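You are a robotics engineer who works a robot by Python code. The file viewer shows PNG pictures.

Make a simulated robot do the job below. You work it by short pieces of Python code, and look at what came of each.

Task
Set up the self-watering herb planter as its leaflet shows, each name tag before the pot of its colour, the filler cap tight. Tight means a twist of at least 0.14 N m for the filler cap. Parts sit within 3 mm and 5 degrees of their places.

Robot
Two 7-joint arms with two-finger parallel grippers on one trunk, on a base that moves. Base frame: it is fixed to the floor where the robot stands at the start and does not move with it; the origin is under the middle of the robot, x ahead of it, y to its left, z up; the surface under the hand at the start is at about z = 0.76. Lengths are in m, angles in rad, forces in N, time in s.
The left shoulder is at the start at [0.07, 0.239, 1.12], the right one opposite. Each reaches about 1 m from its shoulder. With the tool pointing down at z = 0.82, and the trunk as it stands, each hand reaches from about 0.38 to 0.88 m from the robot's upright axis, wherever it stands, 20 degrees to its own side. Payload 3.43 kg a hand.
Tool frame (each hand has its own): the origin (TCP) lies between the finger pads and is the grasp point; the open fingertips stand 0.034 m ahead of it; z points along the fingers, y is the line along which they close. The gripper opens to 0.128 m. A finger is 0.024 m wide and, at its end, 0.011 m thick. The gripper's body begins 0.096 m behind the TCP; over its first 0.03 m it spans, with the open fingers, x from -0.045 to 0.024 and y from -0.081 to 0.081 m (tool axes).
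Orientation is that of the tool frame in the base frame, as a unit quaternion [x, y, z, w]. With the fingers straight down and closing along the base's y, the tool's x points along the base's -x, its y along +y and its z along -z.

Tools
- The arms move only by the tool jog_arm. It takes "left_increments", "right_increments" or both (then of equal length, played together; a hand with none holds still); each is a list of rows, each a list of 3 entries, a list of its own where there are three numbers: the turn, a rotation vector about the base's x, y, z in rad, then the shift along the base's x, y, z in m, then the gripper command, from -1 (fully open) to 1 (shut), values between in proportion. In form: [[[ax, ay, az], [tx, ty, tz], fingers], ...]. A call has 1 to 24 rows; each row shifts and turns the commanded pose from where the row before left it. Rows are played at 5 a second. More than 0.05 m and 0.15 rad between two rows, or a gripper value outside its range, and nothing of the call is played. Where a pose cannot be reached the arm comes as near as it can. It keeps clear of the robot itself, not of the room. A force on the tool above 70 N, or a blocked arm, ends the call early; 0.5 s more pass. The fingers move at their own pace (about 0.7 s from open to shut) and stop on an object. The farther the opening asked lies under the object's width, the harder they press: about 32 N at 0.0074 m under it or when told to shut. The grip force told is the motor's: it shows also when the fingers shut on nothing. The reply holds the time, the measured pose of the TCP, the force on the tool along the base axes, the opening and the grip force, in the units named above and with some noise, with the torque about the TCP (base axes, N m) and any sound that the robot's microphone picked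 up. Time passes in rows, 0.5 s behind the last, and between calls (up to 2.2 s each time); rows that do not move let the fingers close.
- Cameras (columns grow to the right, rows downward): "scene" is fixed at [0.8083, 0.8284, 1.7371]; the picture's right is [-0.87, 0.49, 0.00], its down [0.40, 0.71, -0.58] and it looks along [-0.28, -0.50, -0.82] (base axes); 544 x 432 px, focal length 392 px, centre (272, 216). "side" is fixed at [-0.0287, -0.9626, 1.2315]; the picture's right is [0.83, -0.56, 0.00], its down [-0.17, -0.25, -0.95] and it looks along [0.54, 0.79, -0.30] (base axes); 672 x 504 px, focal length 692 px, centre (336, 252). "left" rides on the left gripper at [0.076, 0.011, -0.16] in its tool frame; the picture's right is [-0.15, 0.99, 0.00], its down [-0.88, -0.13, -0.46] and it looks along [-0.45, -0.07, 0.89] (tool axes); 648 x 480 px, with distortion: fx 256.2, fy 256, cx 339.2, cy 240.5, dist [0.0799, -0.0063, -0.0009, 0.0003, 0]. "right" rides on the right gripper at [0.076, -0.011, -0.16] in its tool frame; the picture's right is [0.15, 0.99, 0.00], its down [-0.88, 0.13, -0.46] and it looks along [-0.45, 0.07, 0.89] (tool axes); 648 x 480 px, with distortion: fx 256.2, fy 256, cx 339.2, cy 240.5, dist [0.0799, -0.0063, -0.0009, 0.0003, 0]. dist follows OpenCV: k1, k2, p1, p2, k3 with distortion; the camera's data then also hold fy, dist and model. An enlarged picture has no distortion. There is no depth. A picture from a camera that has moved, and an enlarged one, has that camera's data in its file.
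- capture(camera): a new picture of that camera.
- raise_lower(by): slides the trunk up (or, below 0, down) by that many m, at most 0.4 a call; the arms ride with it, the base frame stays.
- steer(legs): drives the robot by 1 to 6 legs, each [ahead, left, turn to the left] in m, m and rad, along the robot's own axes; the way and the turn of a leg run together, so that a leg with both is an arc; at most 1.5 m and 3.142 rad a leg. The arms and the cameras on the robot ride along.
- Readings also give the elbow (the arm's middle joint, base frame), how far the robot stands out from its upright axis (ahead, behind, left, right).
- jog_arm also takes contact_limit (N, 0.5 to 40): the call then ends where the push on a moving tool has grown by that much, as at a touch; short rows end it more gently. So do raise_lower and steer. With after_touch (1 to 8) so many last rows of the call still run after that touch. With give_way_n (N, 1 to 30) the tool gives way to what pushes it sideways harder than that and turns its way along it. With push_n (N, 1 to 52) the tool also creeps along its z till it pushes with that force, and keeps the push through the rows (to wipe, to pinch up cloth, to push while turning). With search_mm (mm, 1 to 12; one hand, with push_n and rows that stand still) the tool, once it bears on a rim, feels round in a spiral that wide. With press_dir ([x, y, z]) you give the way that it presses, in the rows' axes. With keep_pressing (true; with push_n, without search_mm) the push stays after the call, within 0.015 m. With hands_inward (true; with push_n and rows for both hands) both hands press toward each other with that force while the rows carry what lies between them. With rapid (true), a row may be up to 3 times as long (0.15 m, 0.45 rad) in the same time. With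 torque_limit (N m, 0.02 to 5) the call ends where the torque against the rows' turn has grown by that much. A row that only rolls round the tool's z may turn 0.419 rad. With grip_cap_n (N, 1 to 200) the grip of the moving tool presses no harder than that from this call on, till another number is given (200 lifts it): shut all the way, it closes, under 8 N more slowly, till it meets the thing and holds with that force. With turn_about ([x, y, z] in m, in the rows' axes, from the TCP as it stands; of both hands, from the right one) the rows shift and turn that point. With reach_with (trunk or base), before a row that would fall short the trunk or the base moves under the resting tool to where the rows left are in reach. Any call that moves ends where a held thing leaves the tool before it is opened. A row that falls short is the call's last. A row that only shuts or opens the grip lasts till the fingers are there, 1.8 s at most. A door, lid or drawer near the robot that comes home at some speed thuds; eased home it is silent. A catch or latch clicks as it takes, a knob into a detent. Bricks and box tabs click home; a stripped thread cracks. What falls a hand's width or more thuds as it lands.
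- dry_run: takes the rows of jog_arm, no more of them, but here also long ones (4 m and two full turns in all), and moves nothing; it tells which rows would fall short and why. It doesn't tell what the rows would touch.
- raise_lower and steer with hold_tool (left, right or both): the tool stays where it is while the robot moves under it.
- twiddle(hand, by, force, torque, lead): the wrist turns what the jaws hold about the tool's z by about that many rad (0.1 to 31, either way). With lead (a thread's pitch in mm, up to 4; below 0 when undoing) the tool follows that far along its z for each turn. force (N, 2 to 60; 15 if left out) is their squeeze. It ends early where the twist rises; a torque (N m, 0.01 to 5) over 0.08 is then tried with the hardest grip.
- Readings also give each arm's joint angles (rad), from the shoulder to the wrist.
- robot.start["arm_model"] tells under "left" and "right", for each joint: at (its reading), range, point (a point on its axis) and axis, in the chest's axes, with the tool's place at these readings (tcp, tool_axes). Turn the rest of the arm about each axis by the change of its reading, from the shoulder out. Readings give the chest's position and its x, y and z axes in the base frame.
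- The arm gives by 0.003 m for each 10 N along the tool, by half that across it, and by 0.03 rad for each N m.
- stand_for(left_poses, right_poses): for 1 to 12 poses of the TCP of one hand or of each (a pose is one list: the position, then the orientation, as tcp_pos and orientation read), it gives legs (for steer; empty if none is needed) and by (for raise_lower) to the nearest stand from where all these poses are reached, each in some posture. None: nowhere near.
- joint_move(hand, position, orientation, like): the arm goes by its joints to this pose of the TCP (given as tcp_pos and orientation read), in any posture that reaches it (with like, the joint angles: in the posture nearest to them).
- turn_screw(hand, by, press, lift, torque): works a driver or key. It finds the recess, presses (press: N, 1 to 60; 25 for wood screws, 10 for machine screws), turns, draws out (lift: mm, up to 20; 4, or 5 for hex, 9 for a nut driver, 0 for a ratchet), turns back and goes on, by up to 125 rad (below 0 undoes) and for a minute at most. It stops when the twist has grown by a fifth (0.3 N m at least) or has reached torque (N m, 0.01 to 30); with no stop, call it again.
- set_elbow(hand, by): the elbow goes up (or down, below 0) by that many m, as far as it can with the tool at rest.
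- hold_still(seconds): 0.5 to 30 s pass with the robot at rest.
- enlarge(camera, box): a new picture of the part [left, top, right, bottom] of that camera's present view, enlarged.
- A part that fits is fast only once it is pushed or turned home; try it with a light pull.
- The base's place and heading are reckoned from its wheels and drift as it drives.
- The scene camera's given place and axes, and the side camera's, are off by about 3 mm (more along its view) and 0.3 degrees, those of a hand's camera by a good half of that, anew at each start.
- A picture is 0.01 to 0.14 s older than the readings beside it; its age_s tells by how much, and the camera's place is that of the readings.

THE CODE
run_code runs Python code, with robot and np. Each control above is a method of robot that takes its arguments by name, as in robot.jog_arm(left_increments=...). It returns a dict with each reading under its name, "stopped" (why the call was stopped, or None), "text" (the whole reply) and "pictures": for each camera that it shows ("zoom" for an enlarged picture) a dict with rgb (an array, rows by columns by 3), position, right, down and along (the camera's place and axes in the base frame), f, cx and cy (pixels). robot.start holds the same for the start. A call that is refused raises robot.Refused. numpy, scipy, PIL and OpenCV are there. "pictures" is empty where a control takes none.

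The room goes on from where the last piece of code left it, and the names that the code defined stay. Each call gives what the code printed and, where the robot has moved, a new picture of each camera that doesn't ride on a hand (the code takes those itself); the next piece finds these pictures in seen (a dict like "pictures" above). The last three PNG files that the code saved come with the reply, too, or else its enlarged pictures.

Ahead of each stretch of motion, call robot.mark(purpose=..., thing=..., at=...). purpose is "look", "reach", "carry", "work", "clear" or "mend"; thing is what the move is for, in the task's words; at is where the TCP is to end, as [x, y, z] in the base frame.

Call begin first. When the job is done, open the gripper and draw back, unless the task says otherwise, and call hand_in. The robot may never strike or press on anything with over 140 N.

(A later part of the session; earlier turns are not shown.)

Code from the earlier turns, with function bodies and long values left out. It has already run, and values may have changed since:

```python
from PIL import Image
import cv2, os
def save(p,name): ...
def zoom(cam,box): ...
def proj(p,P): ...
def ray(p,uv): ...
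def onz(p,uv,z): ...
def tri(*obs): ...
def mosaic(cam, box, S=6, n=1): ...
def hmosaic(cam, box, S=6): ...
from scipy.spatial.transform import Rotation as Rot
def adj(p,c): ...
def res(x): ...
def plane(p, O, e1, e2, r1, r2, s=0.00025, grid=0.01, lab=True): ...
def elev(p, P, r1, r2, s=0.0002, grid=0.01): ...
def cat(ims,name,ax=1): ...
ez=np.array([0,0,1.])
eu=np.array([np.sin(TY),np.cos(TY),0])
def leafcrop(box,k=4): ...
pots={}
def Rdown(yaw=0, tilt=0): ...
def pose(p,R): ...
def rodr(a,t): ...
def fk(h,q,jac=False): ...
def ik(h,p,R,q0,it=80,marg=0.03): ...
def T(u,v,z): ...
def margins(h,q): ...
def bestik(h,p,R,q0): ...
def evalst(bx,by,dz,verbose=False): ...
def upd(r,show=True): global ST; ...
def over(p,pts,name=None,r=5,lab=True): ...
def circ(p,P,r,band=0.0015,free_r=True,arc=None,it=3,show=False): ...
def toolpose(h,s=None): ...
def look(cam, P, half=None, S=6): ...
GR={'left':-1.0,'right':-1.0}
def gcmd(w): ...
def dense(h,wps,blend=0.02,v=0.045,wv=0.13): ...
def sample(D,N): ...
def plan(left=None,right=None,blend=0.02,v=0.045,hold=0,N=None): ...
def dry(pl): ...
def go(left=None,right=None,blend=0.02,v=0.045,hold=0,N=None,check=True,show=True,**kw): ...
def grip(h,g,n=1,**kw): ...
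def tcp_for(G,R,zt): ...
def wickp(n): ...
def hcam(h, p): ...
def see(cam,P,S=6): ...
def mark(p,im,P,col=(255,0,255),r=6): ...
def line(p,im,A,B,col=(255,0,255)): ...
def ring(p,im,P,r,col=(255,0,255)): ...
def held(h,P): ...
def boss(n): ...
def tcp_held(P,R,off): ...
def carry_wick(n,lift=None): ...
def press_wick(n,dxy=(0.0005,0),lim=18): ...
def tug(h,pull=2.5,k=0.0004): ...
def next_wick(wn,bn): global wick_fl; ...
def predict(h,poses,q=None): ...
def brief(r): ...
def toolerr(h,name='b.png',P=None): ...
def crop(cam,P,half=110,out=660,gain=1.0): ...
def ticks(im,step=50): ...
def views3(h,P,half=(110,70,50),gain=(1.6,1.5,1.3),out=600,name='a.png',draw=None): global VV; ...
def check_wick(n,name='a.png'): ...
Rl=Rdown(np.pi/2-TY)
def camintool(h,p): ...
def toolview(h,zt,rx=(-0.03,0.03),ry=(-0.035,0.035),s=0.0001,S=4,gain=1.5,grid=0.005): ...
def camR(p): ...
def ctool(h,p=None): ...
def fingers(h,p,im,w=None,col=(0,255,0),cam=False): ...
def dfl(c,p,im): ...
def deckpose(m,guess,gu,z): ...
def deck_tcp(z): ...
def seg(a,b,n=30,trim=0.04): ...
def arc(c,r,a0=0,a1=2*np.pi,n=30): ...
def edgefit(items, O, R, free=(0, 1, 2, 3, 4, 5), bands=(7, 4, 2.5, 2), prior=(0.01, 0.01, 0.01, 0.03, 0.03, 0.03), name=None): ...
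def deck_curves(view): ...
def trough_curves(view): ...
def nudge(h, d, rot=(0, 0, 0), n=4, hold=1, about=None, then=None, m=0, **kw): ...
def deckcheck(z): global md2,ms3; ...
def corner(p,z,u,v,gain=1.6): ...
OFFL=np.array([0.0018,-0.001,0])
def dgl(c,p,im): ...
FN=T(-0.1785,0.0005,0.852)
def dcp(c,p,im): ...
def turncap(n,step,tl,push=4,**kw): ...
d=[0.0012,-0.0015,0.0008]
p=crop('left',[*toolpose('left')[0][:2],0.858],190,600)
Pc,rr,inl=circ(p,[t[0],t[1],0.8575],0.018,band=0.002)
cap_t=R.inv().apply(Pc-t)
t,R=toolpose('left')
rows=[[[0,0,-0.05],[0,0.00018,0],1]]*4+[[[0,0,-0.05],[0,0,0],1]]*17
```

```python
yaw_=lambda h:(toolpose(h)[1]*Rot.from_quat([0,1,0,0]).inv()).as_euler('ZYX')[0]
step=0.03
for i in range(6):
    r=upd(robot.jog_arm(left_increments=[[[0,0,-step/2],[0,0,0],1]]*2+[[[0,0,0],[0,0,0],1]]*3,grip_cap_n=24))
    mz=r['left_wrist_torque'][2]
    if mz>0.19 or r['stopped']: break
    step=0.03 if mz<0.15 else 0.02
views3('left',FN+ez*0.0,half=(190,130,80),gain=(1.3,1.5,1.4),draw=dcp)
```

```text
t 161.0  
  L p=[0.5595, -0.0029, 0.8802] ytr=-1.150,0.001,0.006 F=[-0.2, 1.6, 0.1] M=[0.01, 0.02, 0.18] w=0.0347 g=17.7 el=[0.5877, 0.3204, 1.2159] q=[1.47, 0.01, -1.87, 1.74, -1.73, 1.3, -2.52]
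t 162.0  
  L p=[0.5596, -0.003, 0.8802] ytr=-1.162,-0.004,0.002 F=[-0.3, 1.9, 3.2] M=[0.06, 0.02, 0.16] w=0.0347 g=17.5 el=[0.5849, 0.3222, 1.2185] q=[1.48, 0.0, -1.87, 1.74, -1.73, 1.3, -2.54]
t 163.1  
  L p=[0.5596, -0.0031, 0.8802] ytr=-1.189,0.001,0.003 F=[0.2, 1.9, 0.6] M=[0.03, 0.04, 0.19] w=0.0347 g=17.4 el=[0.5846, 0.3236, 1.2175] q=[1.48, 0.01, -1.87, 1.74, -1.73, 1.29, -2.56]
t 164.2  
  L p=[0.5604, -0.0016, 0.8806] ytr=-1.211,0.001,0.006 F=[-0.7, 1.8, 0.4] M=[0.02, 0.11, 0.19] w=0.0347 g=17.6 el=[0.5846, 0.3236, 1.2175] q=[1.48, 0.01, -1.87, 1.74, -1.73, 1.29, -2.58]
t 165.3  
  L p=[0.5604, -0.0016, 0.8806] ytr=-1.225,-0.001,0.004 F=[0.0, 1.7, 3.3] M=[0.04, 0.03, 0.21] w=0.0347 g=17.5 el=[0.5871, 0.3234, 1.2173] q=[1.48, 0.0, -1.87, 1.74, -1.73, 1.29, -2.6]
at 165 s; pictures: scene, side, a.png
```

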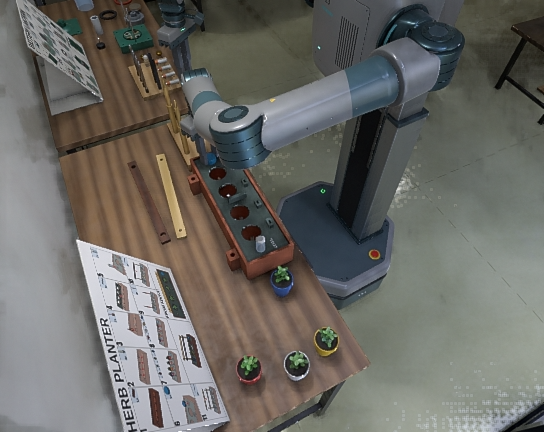

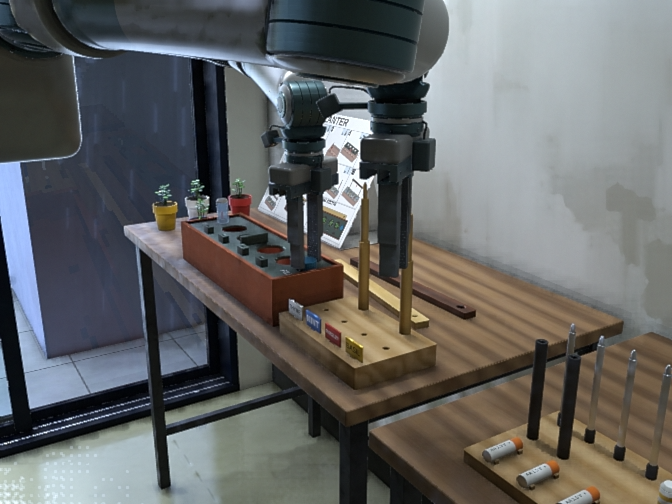

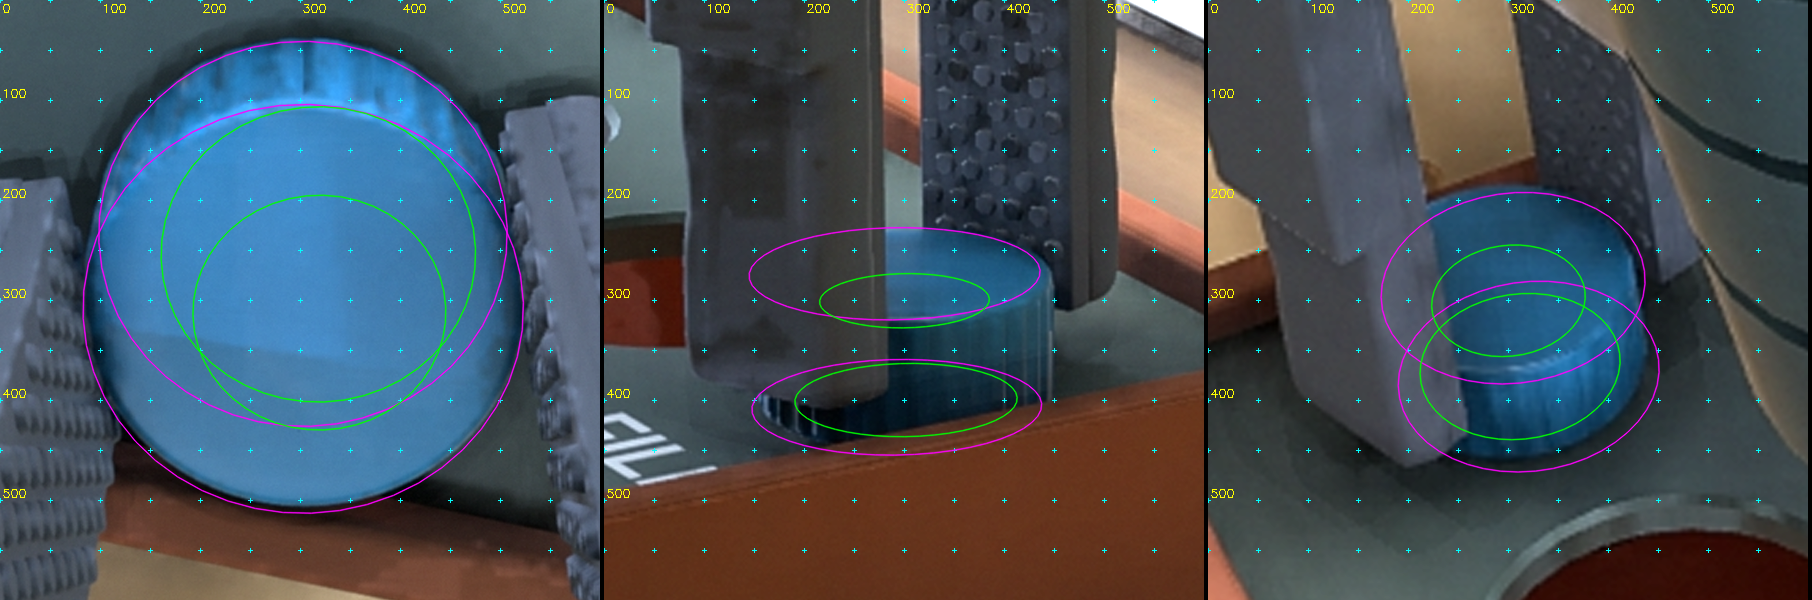

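```python
t,R=toolpose('left')
robot.mark(purpose='clear',thing='filler cap',at=[t[0],t[1],0.93])
r=grip('left',gcmd(0.05),grip_cap_n=20)
HOLE={'red':-0.12,'white':-0.044,'yellow':0.044,'blue':0.12}
WO_=gcmd(0.078)
def pot_pick(n,first):
    global pot_t
    P=np.array([*pots[n][:2],0])+[0.0012,-0.001,0]; a=P+ez*0.8445
    robot.mark(purpose='reach',thing=n+' pot',at=a.tolist())
    r=go(left=first+[(P+ez*0.945,Rl,WO_),(a+ez*0.03,Rl,None,0.03),(a,Rl,None,0.015)],blend=0.018,hold=1)
    assert not r['stopped'] and np.linalg.norm(r['left_force'])<3
    r=grip('left',1.0); assert 0.053<r['left_gripper_width']<0.06
    p=crop_wide('left',P+ez*0.8255); t,R=ctool('left',p)
    Pr,rr,inl=circ(p,[t[0],t[1],0.8255],0.0268,band=0.003); Pr2,rr2,inl2=circ(p,Pr,0.029,band=0.001)
    pot_t=R.inv().apply(Pr2-t); print('rim in tool',R.inv().apply(Pr-t),rr,inl,pot_t,rr2,inl2)
    im=p['rgb'].copy(); ring(p,im,Pr,rr); ring(p,im,Pr2,rr2,(0,255,0)); Image.fromarray(im).save('b.png')
def crop_wide(cam,P,S=3.5): return see(cam,P,S=S)
def pot_carry(n,via):
    global HP
    HP=T(HOLE[n],0.0004,0.8385); q=tcp_held([*(HP+OFFL)[:2],0.8385+0.020],Rl,pot_t); t,R=toolpose('left')
    robot.mark(purpose='carry',thing=n+' pot',at=q.tolist())
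    r=go(left=[(t+[0,0,0.012],Rl,None,0.015)]+via(t,q)+[(q+[0,0,0.075],Rl),(q+[0,0,0.05],Rl,None,0.018)],blend=0.018,hold=2)
    pot_look()
def pot_look():
    global need
    def d(c,p,im):
        t,R=ctool('left',p) if c=='left' else toolpose('left'); o=0 if c=='left' else -OFFL
        B=t+R.apply(pot_t)+o; ring(p,im,B,0.029); ring(p,im,B-ez*0.0655,0.0205); ring(p,im,HP+OFFL+o,0.0275,(0,255,0))
    views3('left',HP+ez*0.025,half=(240,200,130),gain=(1.3,1.4,1.3),draw=d)
    p=see('left',HP-eu*0.01,S=4); t,R=ctool('left',p); B=t+R.apply(pot_t)
    Ph,rr,inl=circ(p,[B[0],B[1],0.8385],0.0275,band=0.004,arc=(np.pi*1.25,np.pi*1.75),free_r=False,it=4); need=(Ph-B)[:2]; print('hole - pot',need,inl,'pot rim z',B[2])
    Image.fromarray(ring(p,np.clip(p['rgb']*1.5,0,255).astype(np.uint8),Ph,0.0275)).save('c.png')
t,R=toolpose('left')
pot_pick('red',[([t[0],t[1],0.925],R,None,0.025),([0.60,0.08,0.97],Rdown(-0.7),WO_),([0.70,0.50,0.97],Rdown(1.3))])
```

```text
t 166.4  
  L p=[0.5607, -0.0021, 0.8806] ytr=-1.233,0.002,0.004 F=[0.8, -0.5, -0.6] M=[0.02, -0.01, -0.01] w=0.0501 g=0.0 el=[0.5871, 0.3234, 1.2173] q=[1.48, 0.0, -1.87, 1.73, -1.72, 1.29, -2.61]
t 174.3  
  L p=[0.7394, 0.6058, 0.8448] ytr=1.534,0.006,0.003 F=[0.0, -0.2, 0.1] M=[0.0, -0.03, 0.0] w=0.0779 g=0.1 el=[0.4319, 0.6787, 1.2156] q=[1.43, 0.94, -1.86, 1.28, -1.54, 1.17, -1.26]
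t 175.5  
  L p=[0.7389, 0.6056, 0.8448] ytr=1.534,0.001,-0.001 F=[-0.5, -0.5, -0.2] M=[0.0, -0.03, 0.02] w=0.0573 g=18.8 el=[0.433, 0.6793, 1.2149] q=[1.43, 0.95, -1.85, 1.29, -1.54, 1.16, -1.26]
rim in tool [0.0019 0.0002 0.02  ] 0.026658601933042238 0.775 [0.0018 0.0002 0.02  ] 0.028861876740713093 0.775
at 176 s; pictures: scene, side, b.png
```

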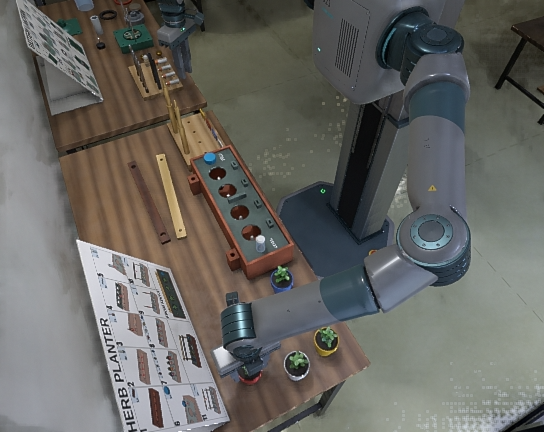

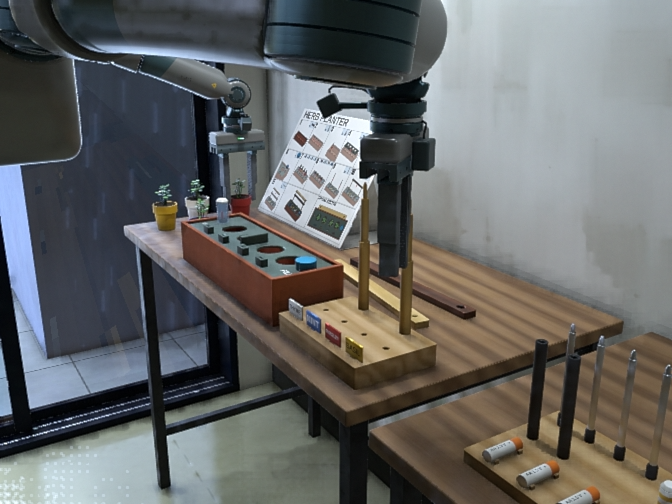

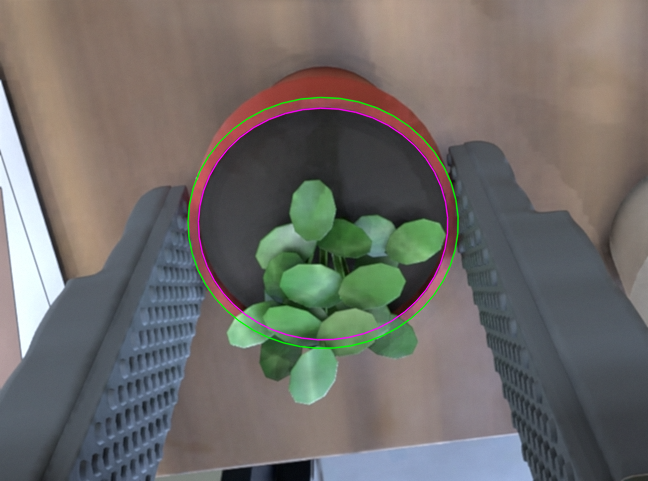

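```python
pot_carry('red',lambda t,q:[([t[0]-0.005,t[1]-0.02,0.94],Rl),([0.68,0.34,0.965],Rl),([q[0]+0.005,q[1]+0.015,0.968],Rl)])
```

```text
t 180.2  
  L p=[0.5622, 0.0571, 0.9288] ytr=1.534,-0.000,0.000 F=[0.3, 0.1, -1.4] M=[0.03, -0.03, 0.02] w=0.0573 g=19.2 el=[0.588, 0.3861, 1.2386] q=[1.52, 0.16, -1.8, 1.89, -1.69, 1.36, 0.15]
hole - pot [-0.0007  0.0011] 0.7625 pot rim z 0.9080610494881612
at 180 s; pictures: scene, side, a.png, c.png
```

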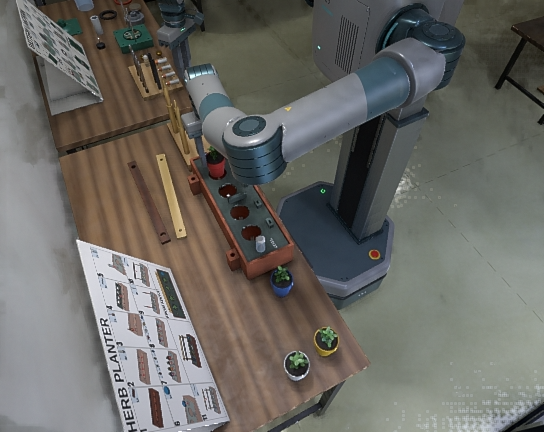

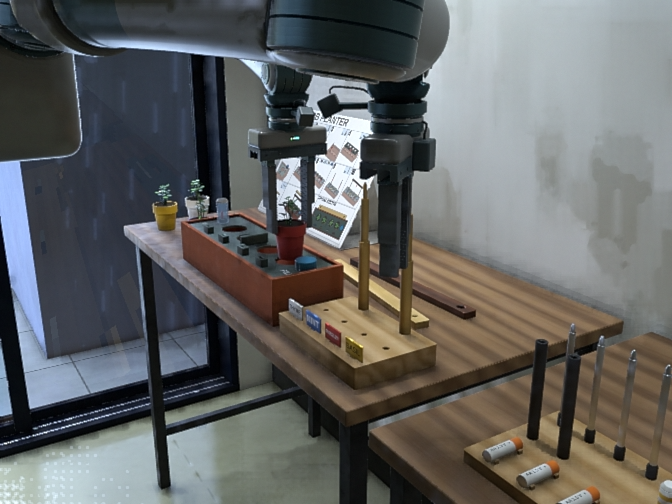

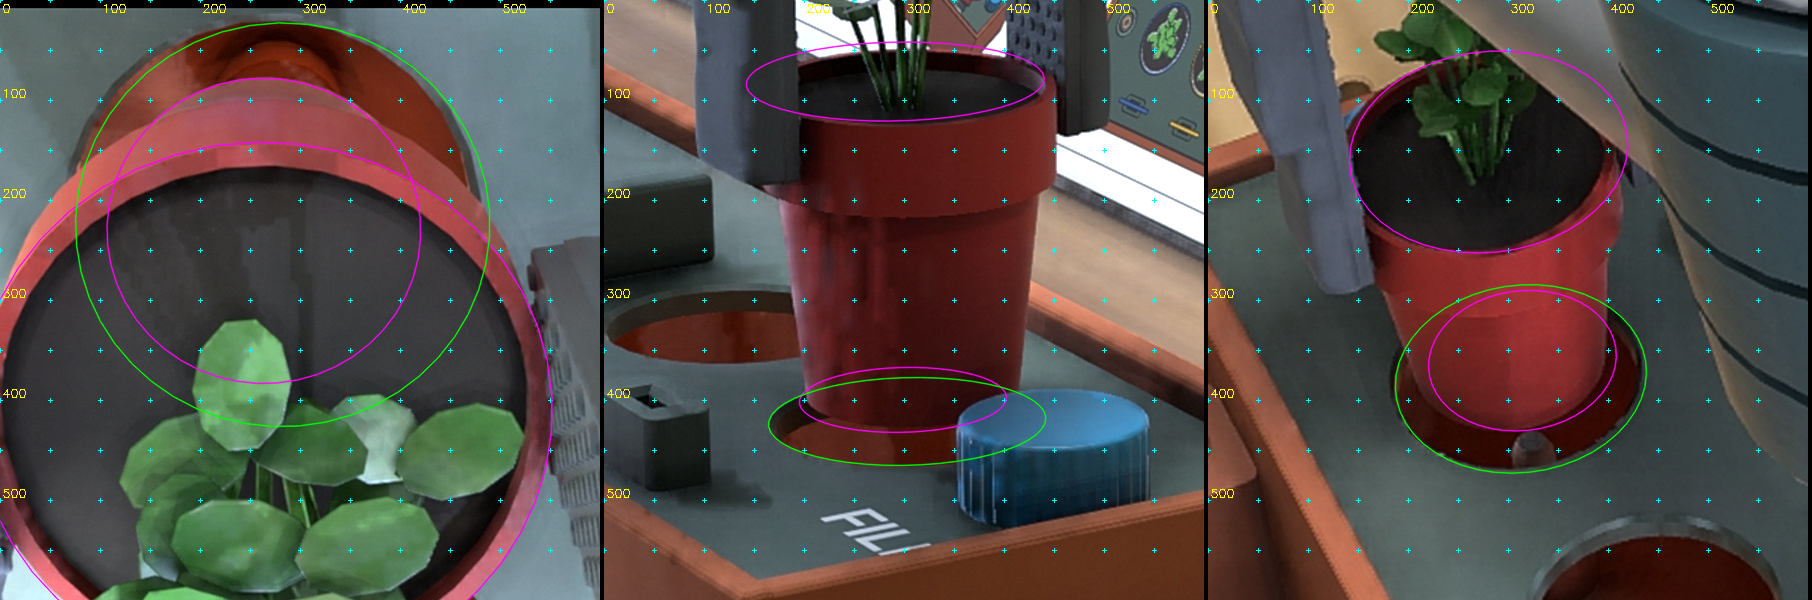

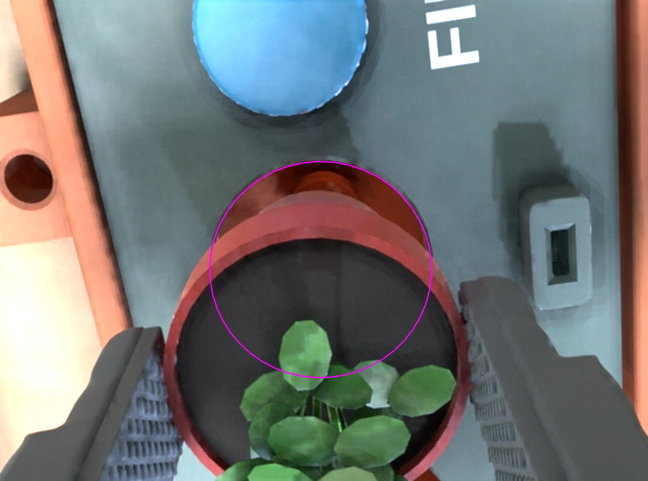

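```python
def pot_lower(d):
    r=nudge('left',[d[0],d[1],-0.010],n=2,then=[0,0,-0.0445],m=10,hold=2,contact_limit=6)
    t,R=ctool('left'); print('rim top z',(t+R.apply(pot_t))[2])
    def dd(c,p,im):
        if c!='left': ring(p,im,HP+ez*0.020,0.029,(0,255,0))
    views3('left',HP+ez*0.012,half=(240,170,110),gain=(1.3,1.4,1.3),draw=dd)
pot_lower([-0.0007,0.0006])
```

```text
t 183.7 ["stopped in row 14 (left hand): the force on the tool changed by as much as was asked; the commanded pose now lies on the row's line, as far along as the tool got"] STOPPED
  L p=[0.5627, 0.0577, 0.8779] ytr=1.534,-0.000,0.000 F=[-0.2, 0.3, 0.9] M=[-0.01, -0.04, 0.01] w=0.0573 g=18.8 el=[0.5871, 0.3826, 1.2116] q=[1.46, 0.14, -1.87, 1.85, -1.77, 1.3, 0.14]
rim top z 0.8570831483317172
at 184 s; pictures: scene, side, a.png
```

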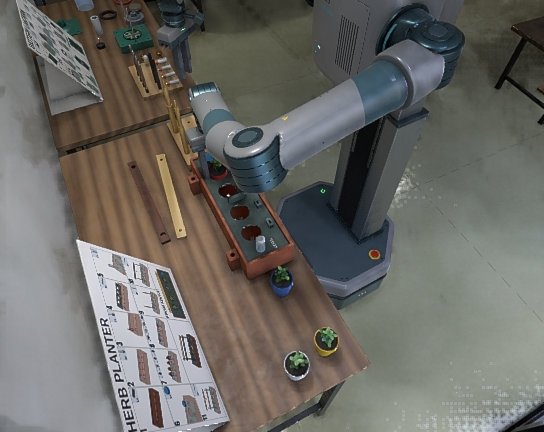

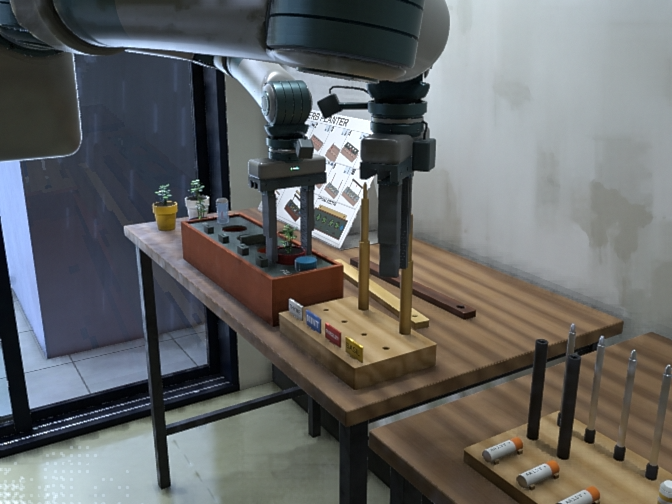

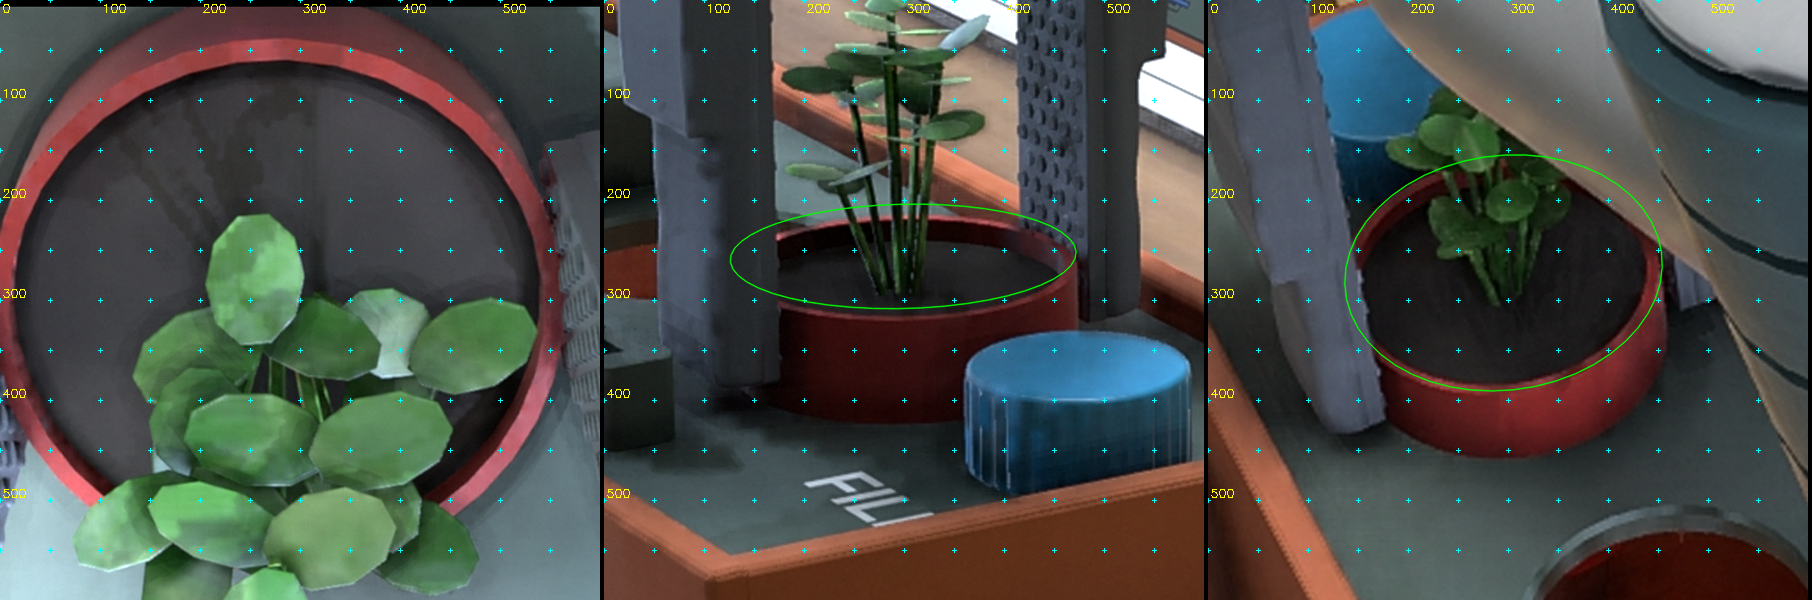

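```python
def pot_next(prev,n,mid):
    t,R=toolpose('left')
    robot.mark(purpose='clear',thing=prev+' pot',at=[t[0],t[1],0.955])
    r=grip('left',gcmd(0.068))
    t,R=toolpose('left')
    pot_pick(n,[([t[0],t[1],0.958],Rl,None,0.03)]+mid)
pot_next('red','white',[([0.625,0.36,0.965],Rl,WO_)])
assert abs(pot_t[0])<0.005
pot_carry('white',lambda t,q:[([t[0],t[1]-0.01,0.955],Rl),([0.665,0.35,0.965],Rl),([q[0]+0.005,q[1]+0.015,0.968],Rl)])
```

```text
t 184.2  
  L p=[0.5631, 0.058, 0.878] ytr=1.534,0.001,0.001 F=[0.2, -0.8, 0.5] M=[-0.02, -0.01, 0.03] w=0.068 g=0.1 el=[0.5871, 0.3826, 1.2116] q=[1.46, 0.14, -1.87, 1.85, -1.77, 1.31, 0.14]
t 189.1  
  L p=[0.6417, 0.6491, 0.8443] ytr=1.534,-0.003,-0.000 F=[-0.8, -0.5, -0.2] M=[0.0, -0.03, 0.0] w=0.0781 g=0.1 el=[0.3488, 0.7332, 1.2347] q=[1.46, 1.18, -1.94, 1.56, -1.61, 1.1, -1.21]
t 191.6  
  L p=[0.6413, 0.6483, 0.8456] ytr=1.534,-0.003,-0.000 F=[0.3, -0.4, 0.6] M=[0.02, -0.04, 0.01] w=0.0565 g=17.9 el=[0.3502, 0.7337, 1.2345] q=[1.46, 1.18, -1.94, 1.56, -1.61, 1.1, -1.21]
rim in tool [0.0005 0.0003 0.0187] 0.02654148882514366 0.725 [0.0006 0.0003 0.0187] 0.028741011870459913 0.775
t 196.2  
  L p=[0.5662, 0.1305, 0.9265] ytr=1.537,0.004,0.004 F=[0.4, 0.1, -0.8] M=[-0.01, 0.01, -0.02] w=0.0565 g=18.9 el=[0.5751, 0.4617, 1.2476] q=[1.54, 0.33, -1.84, 2.02, -1.72, 1.34, 0.11]
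hole - pot [0.001  0.0012] 0.825 pot rim z 0.9074264944828998
at 196 s; pictures: scene, side, b.png, a.png, c.png
```

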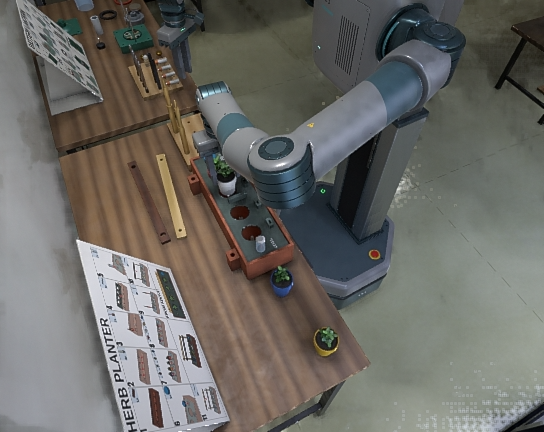

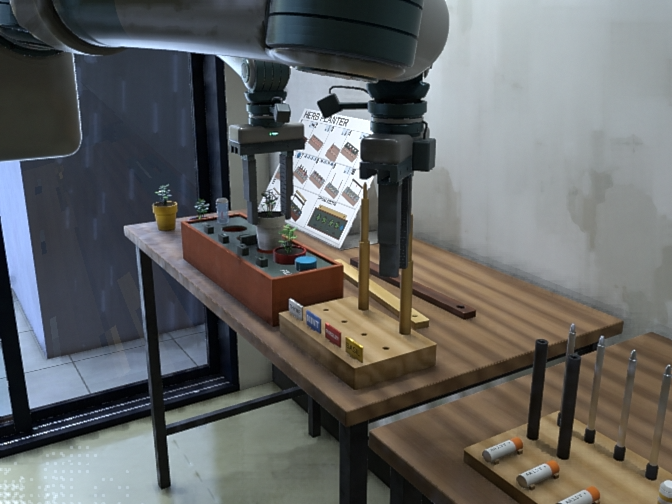

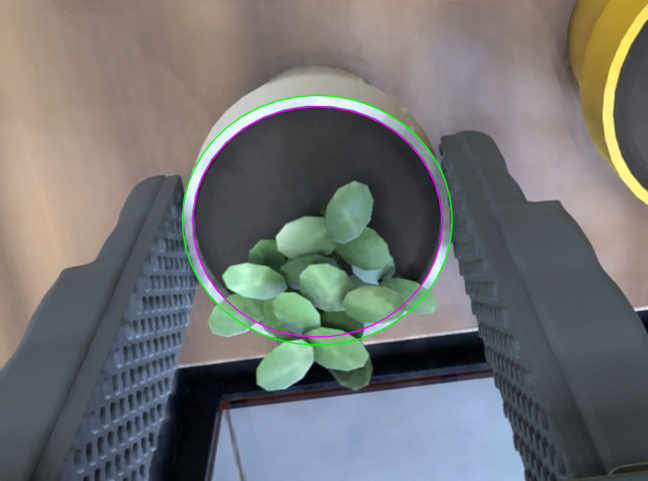

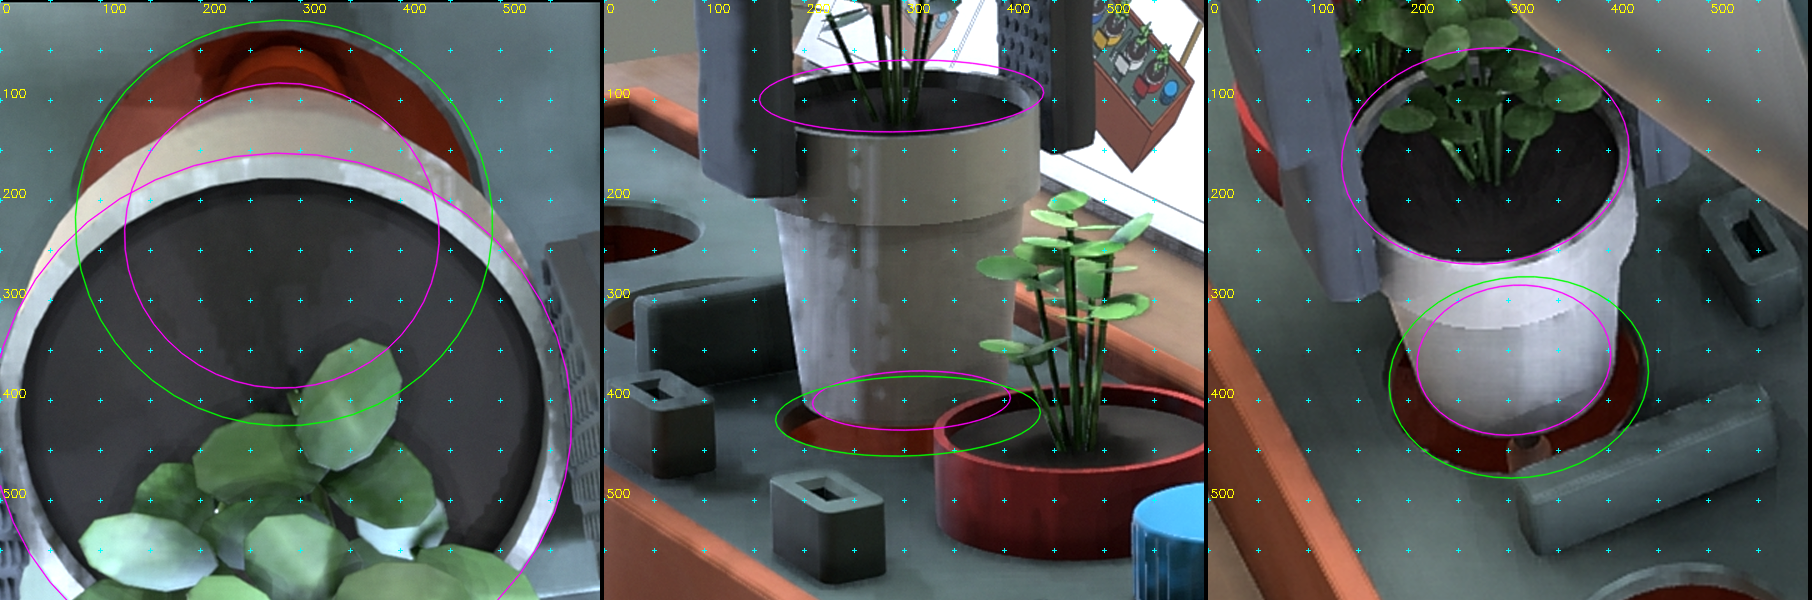

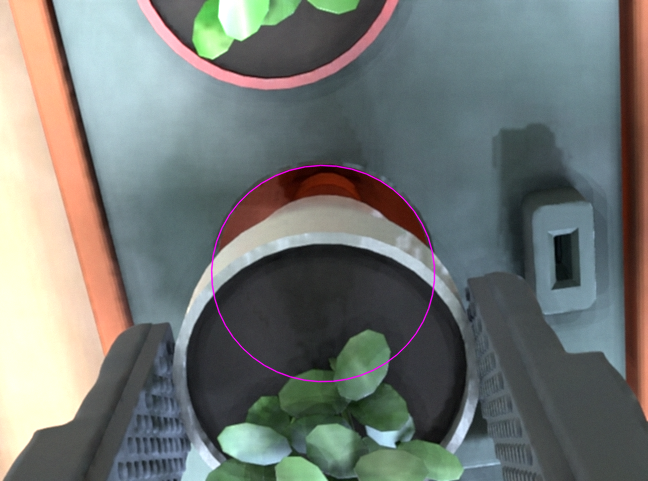

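```python
pot_lower([0.0008,0.0007]); os.replace('a.png','d.png')
t,R=ctool('left'); assert (t+R.apply(pot_t))[2]<0.8592
pot_next('white','yellow',[([0.558,0.40,0.962],Rl,WO_)])
assert abs(pot_t[0])<0.005
pot_carry('yellow',lambda t,q:[([t[0],t[1]-0.02,0.97],Rl),([0.56,0.50,1.0],Rl),([q[0],q[1]+0.06,1.0],Rl),([q[0],q[1]+0.003,0.985],Rl)])
Image.open('d.png').save('d.png'); Image.open('a.png').save('a.png')
```

```text
t 199.3 ["stopped in row 13 (left hand): the force on the tool changed by as much as was asked; the commanded pose now lies on the row's line, as far along as the tool got"] STOPPED
  L p=[0.5659, 0.1328, 0.8765] ytr=1.537,0.003,0.003 F=[0.1, 0.5, 1.2] M=[-0.03, 0.01, 0.0] w=0.0565 g=18.5 el=[0.5746, 0.4571, 1.2166] q=[1.47, 0.32, -1.89, 1.98, -1.8, 1.29, 0.1]
rim top z 0.8572452085046222
t 199.8  
  L p=[0.567, 0.1321, 0.8767] ytr=1.537,0.004,0.004 F=[0.3, -0.3, -0.5] M=[0.0, 0.02, -0.01] w=0.0678 g=0.1 el=[0.5746, 0.4571, 1.2166] q=[1.47, 0.32, -1.89, 1.97, -1.8, 1.29, 0.1]
t 205.2  
  L p=[0.5508, 0.636, 0.8443] ytr=1.531,-0.001,-0.001 F=[-0.4, -0.1, -0.1] M=[-0.01, -0.01, 0.02] w=0.078 g=0.1 el=[0.28, 0.7623, 1.249] q=[1.54, 1.35, -2.06, 1.86, -1.74, 1.07, -1.06]
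t 206.4  
  L p=[0.5505, 0.6358, 0.8445] ytr=1.531,-0.003,-0.000 F=[0.2, -0.7, -0.8] M=[-0.02, -0.02, -0.01] w=0.057 g=18.1 el=[0.28, 0.7623, 1.249] q=[1.53, 1.35, -2.06, 1.86, -1.74, 1.07, -1.06]
rim in tool [0.0013 0.0003 0.0183] 0.026429560274934063 0.775 [0.0013 0.0003 0.0183] 0.0286588990671397 0.7833333333333333
t 210.7  
  L p=[0.5689, 0.22, 0.9285] ytr=1.533,-0.003,-0.003 F=[0.2, -0.4, -0.9] M=[-0.05, 0.02, -0.01] w=0.057 g=18.1 el=[0.5419, 0.5465, 1.2596] q=[1.58, 0.55, -1.88, 2.13, -1.74, 1.3, -0.0]
hole - pot [0.0002 0.0016] 0.675 pot rim z 0.9104139785305378
at 211 s; pictures: scene, side, c.png, d.png, a.png
```

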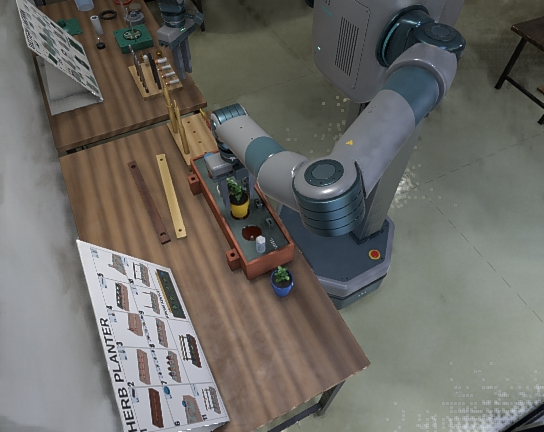

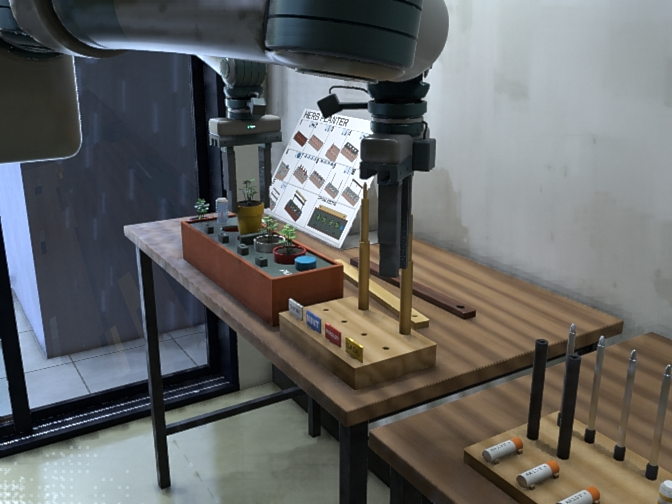

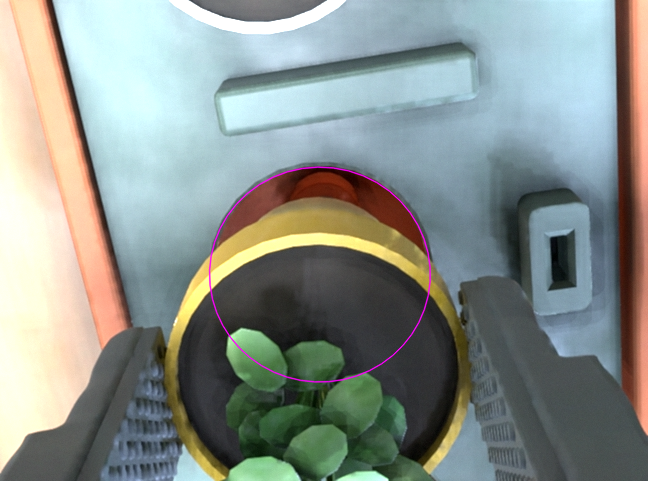

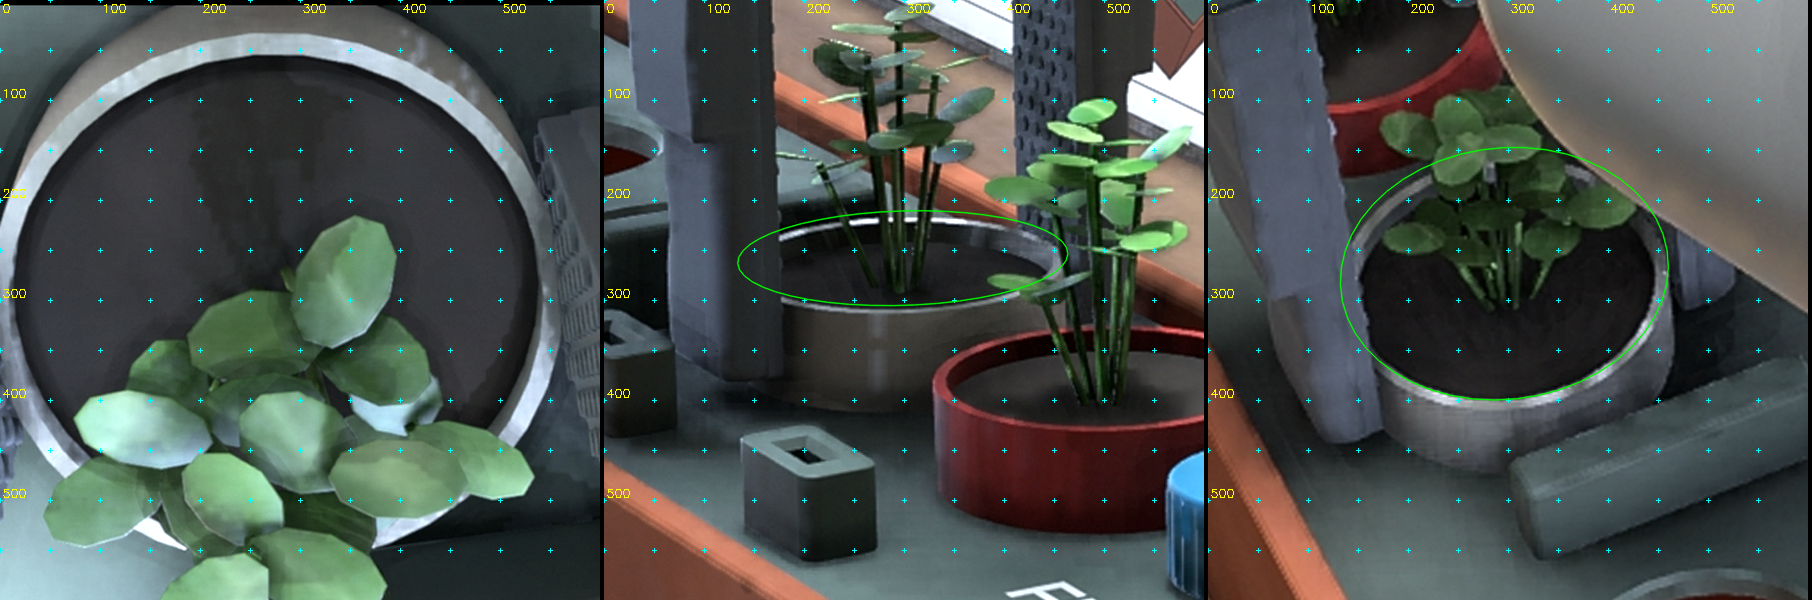

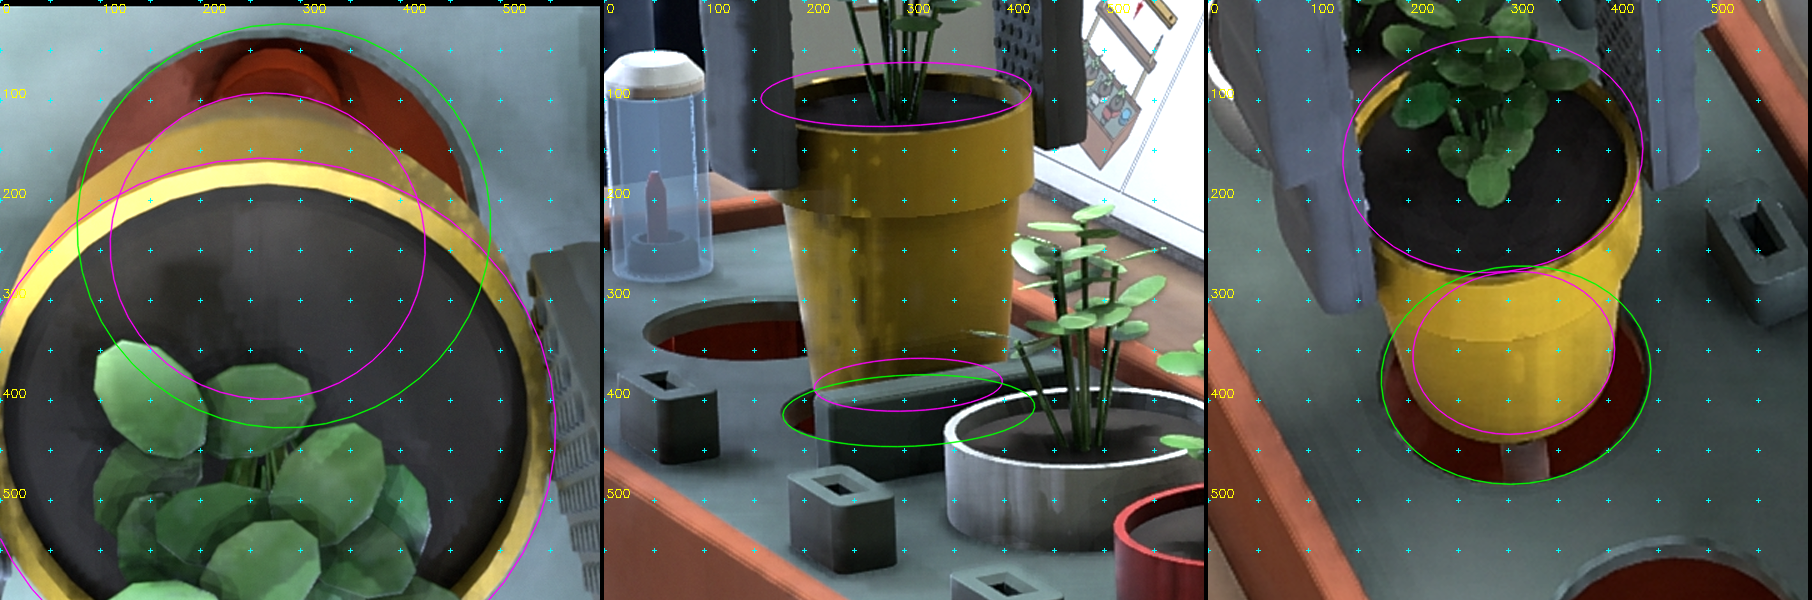

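```python
pot_lower([0.0002,0.0009]); os.replace('a.png','d.png')
t,R=ctool('left'); assert (t+R.apply(pot_t))[2]<0.8598
pot_next('yellow','blue',[([0.565,0.40,0.962],Rl,WO_)])
assert abs(pot_t[0])<0.005
pot_carry('blue',lambda t,q:[([t[0],t[1],1.002],Rl),([q[0],q[1],1.002],Rl)])
Image.open('d.png').save('d.png'); Image.open('a.png').save('a.png')
```

```text
t 213.9 ["stopped in row 13 (left hand): the force on the tool changed by as much as was asked; the commanded pose now lies on the row's line, as far along as the tool got"] STOPPED
  L p=[0.5686, 0.2218, 0.877] ytr=1.534,-0.006,-0.000 F=[-0.8, -0.3, -0.1] M=[-0.06, 0.06, -0.05] w=0.057 g=18.0 el=[0.5415, 0.5424, 1.2243] q=[1.49, 0.54, -1.92, 2.08, -1.83, 1.26, -0.01]
rim top z 0.8595857096540536
t 214.4  
  L p=[0.5709, 0.2211, 0.8776] ytr=1.534,-0.001,0.001 F=[-0.6, 0.1, 0.3] M=[0.01, -0.02, 0.05] w=0.0682 g=0.1 el=[0.5427, 0.5445, 1.223] q=[1.49, 0.54, -1.92, 2.08, -1.83, 1.27, -0.01]
t 218.0  
  L p=[0.5642, 0.4549, 0.8439] ytr=1.534,-0.003,-0.003 F=[-0.5, -0.1, -0.1] M=[0.01, -0.03, -0.01] w=0.0768 g=0.1 el=[0.3912, 0.7114, 1.2281] q=[1.45, 1.06, -1.98, 2.07, -1.89, 1.15, -0.52]
t 219.3  
  L p=[0.5642, 0.4547, 0.8444] ytr=1.534,-0.003,-0.000 F=[0.0, 1.3, 2.0] M=[0.0, -0.01, -0.03] w=0.0568 g=19.1 el=[0.3928, 0.7109, 1.2283] q=[1.45, 1.06, -1.98, 2.07, -1.89, 1.15, -0.52]
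rim in tool [0.0046 0.0003 0.0193] 0.026521681962133246 0.7166666666666667 [0.0047 0.0003 0.0193] 0.028648367707008515 0.7833333333333333
t 222.2  
  L p=[0.5712, 0.2982, 0.928] ytr=1.534,-0.001,-0.001 F=[0.4, 0.3, -0.8] M=[0.0, 0.0, -0.01] w=0.0568 g=18.8 el=[0.4972, 0.614, 1.2627] q=[1.6, 0.74, -1.91, 2.17, -1.74, 1.29, -0.15]
hole - pot [0.     0.0049] 0.6375 pot rim z 0.9103868601575305
at 222 s; pictures: scene, side, c.png, d.png, a.png
```

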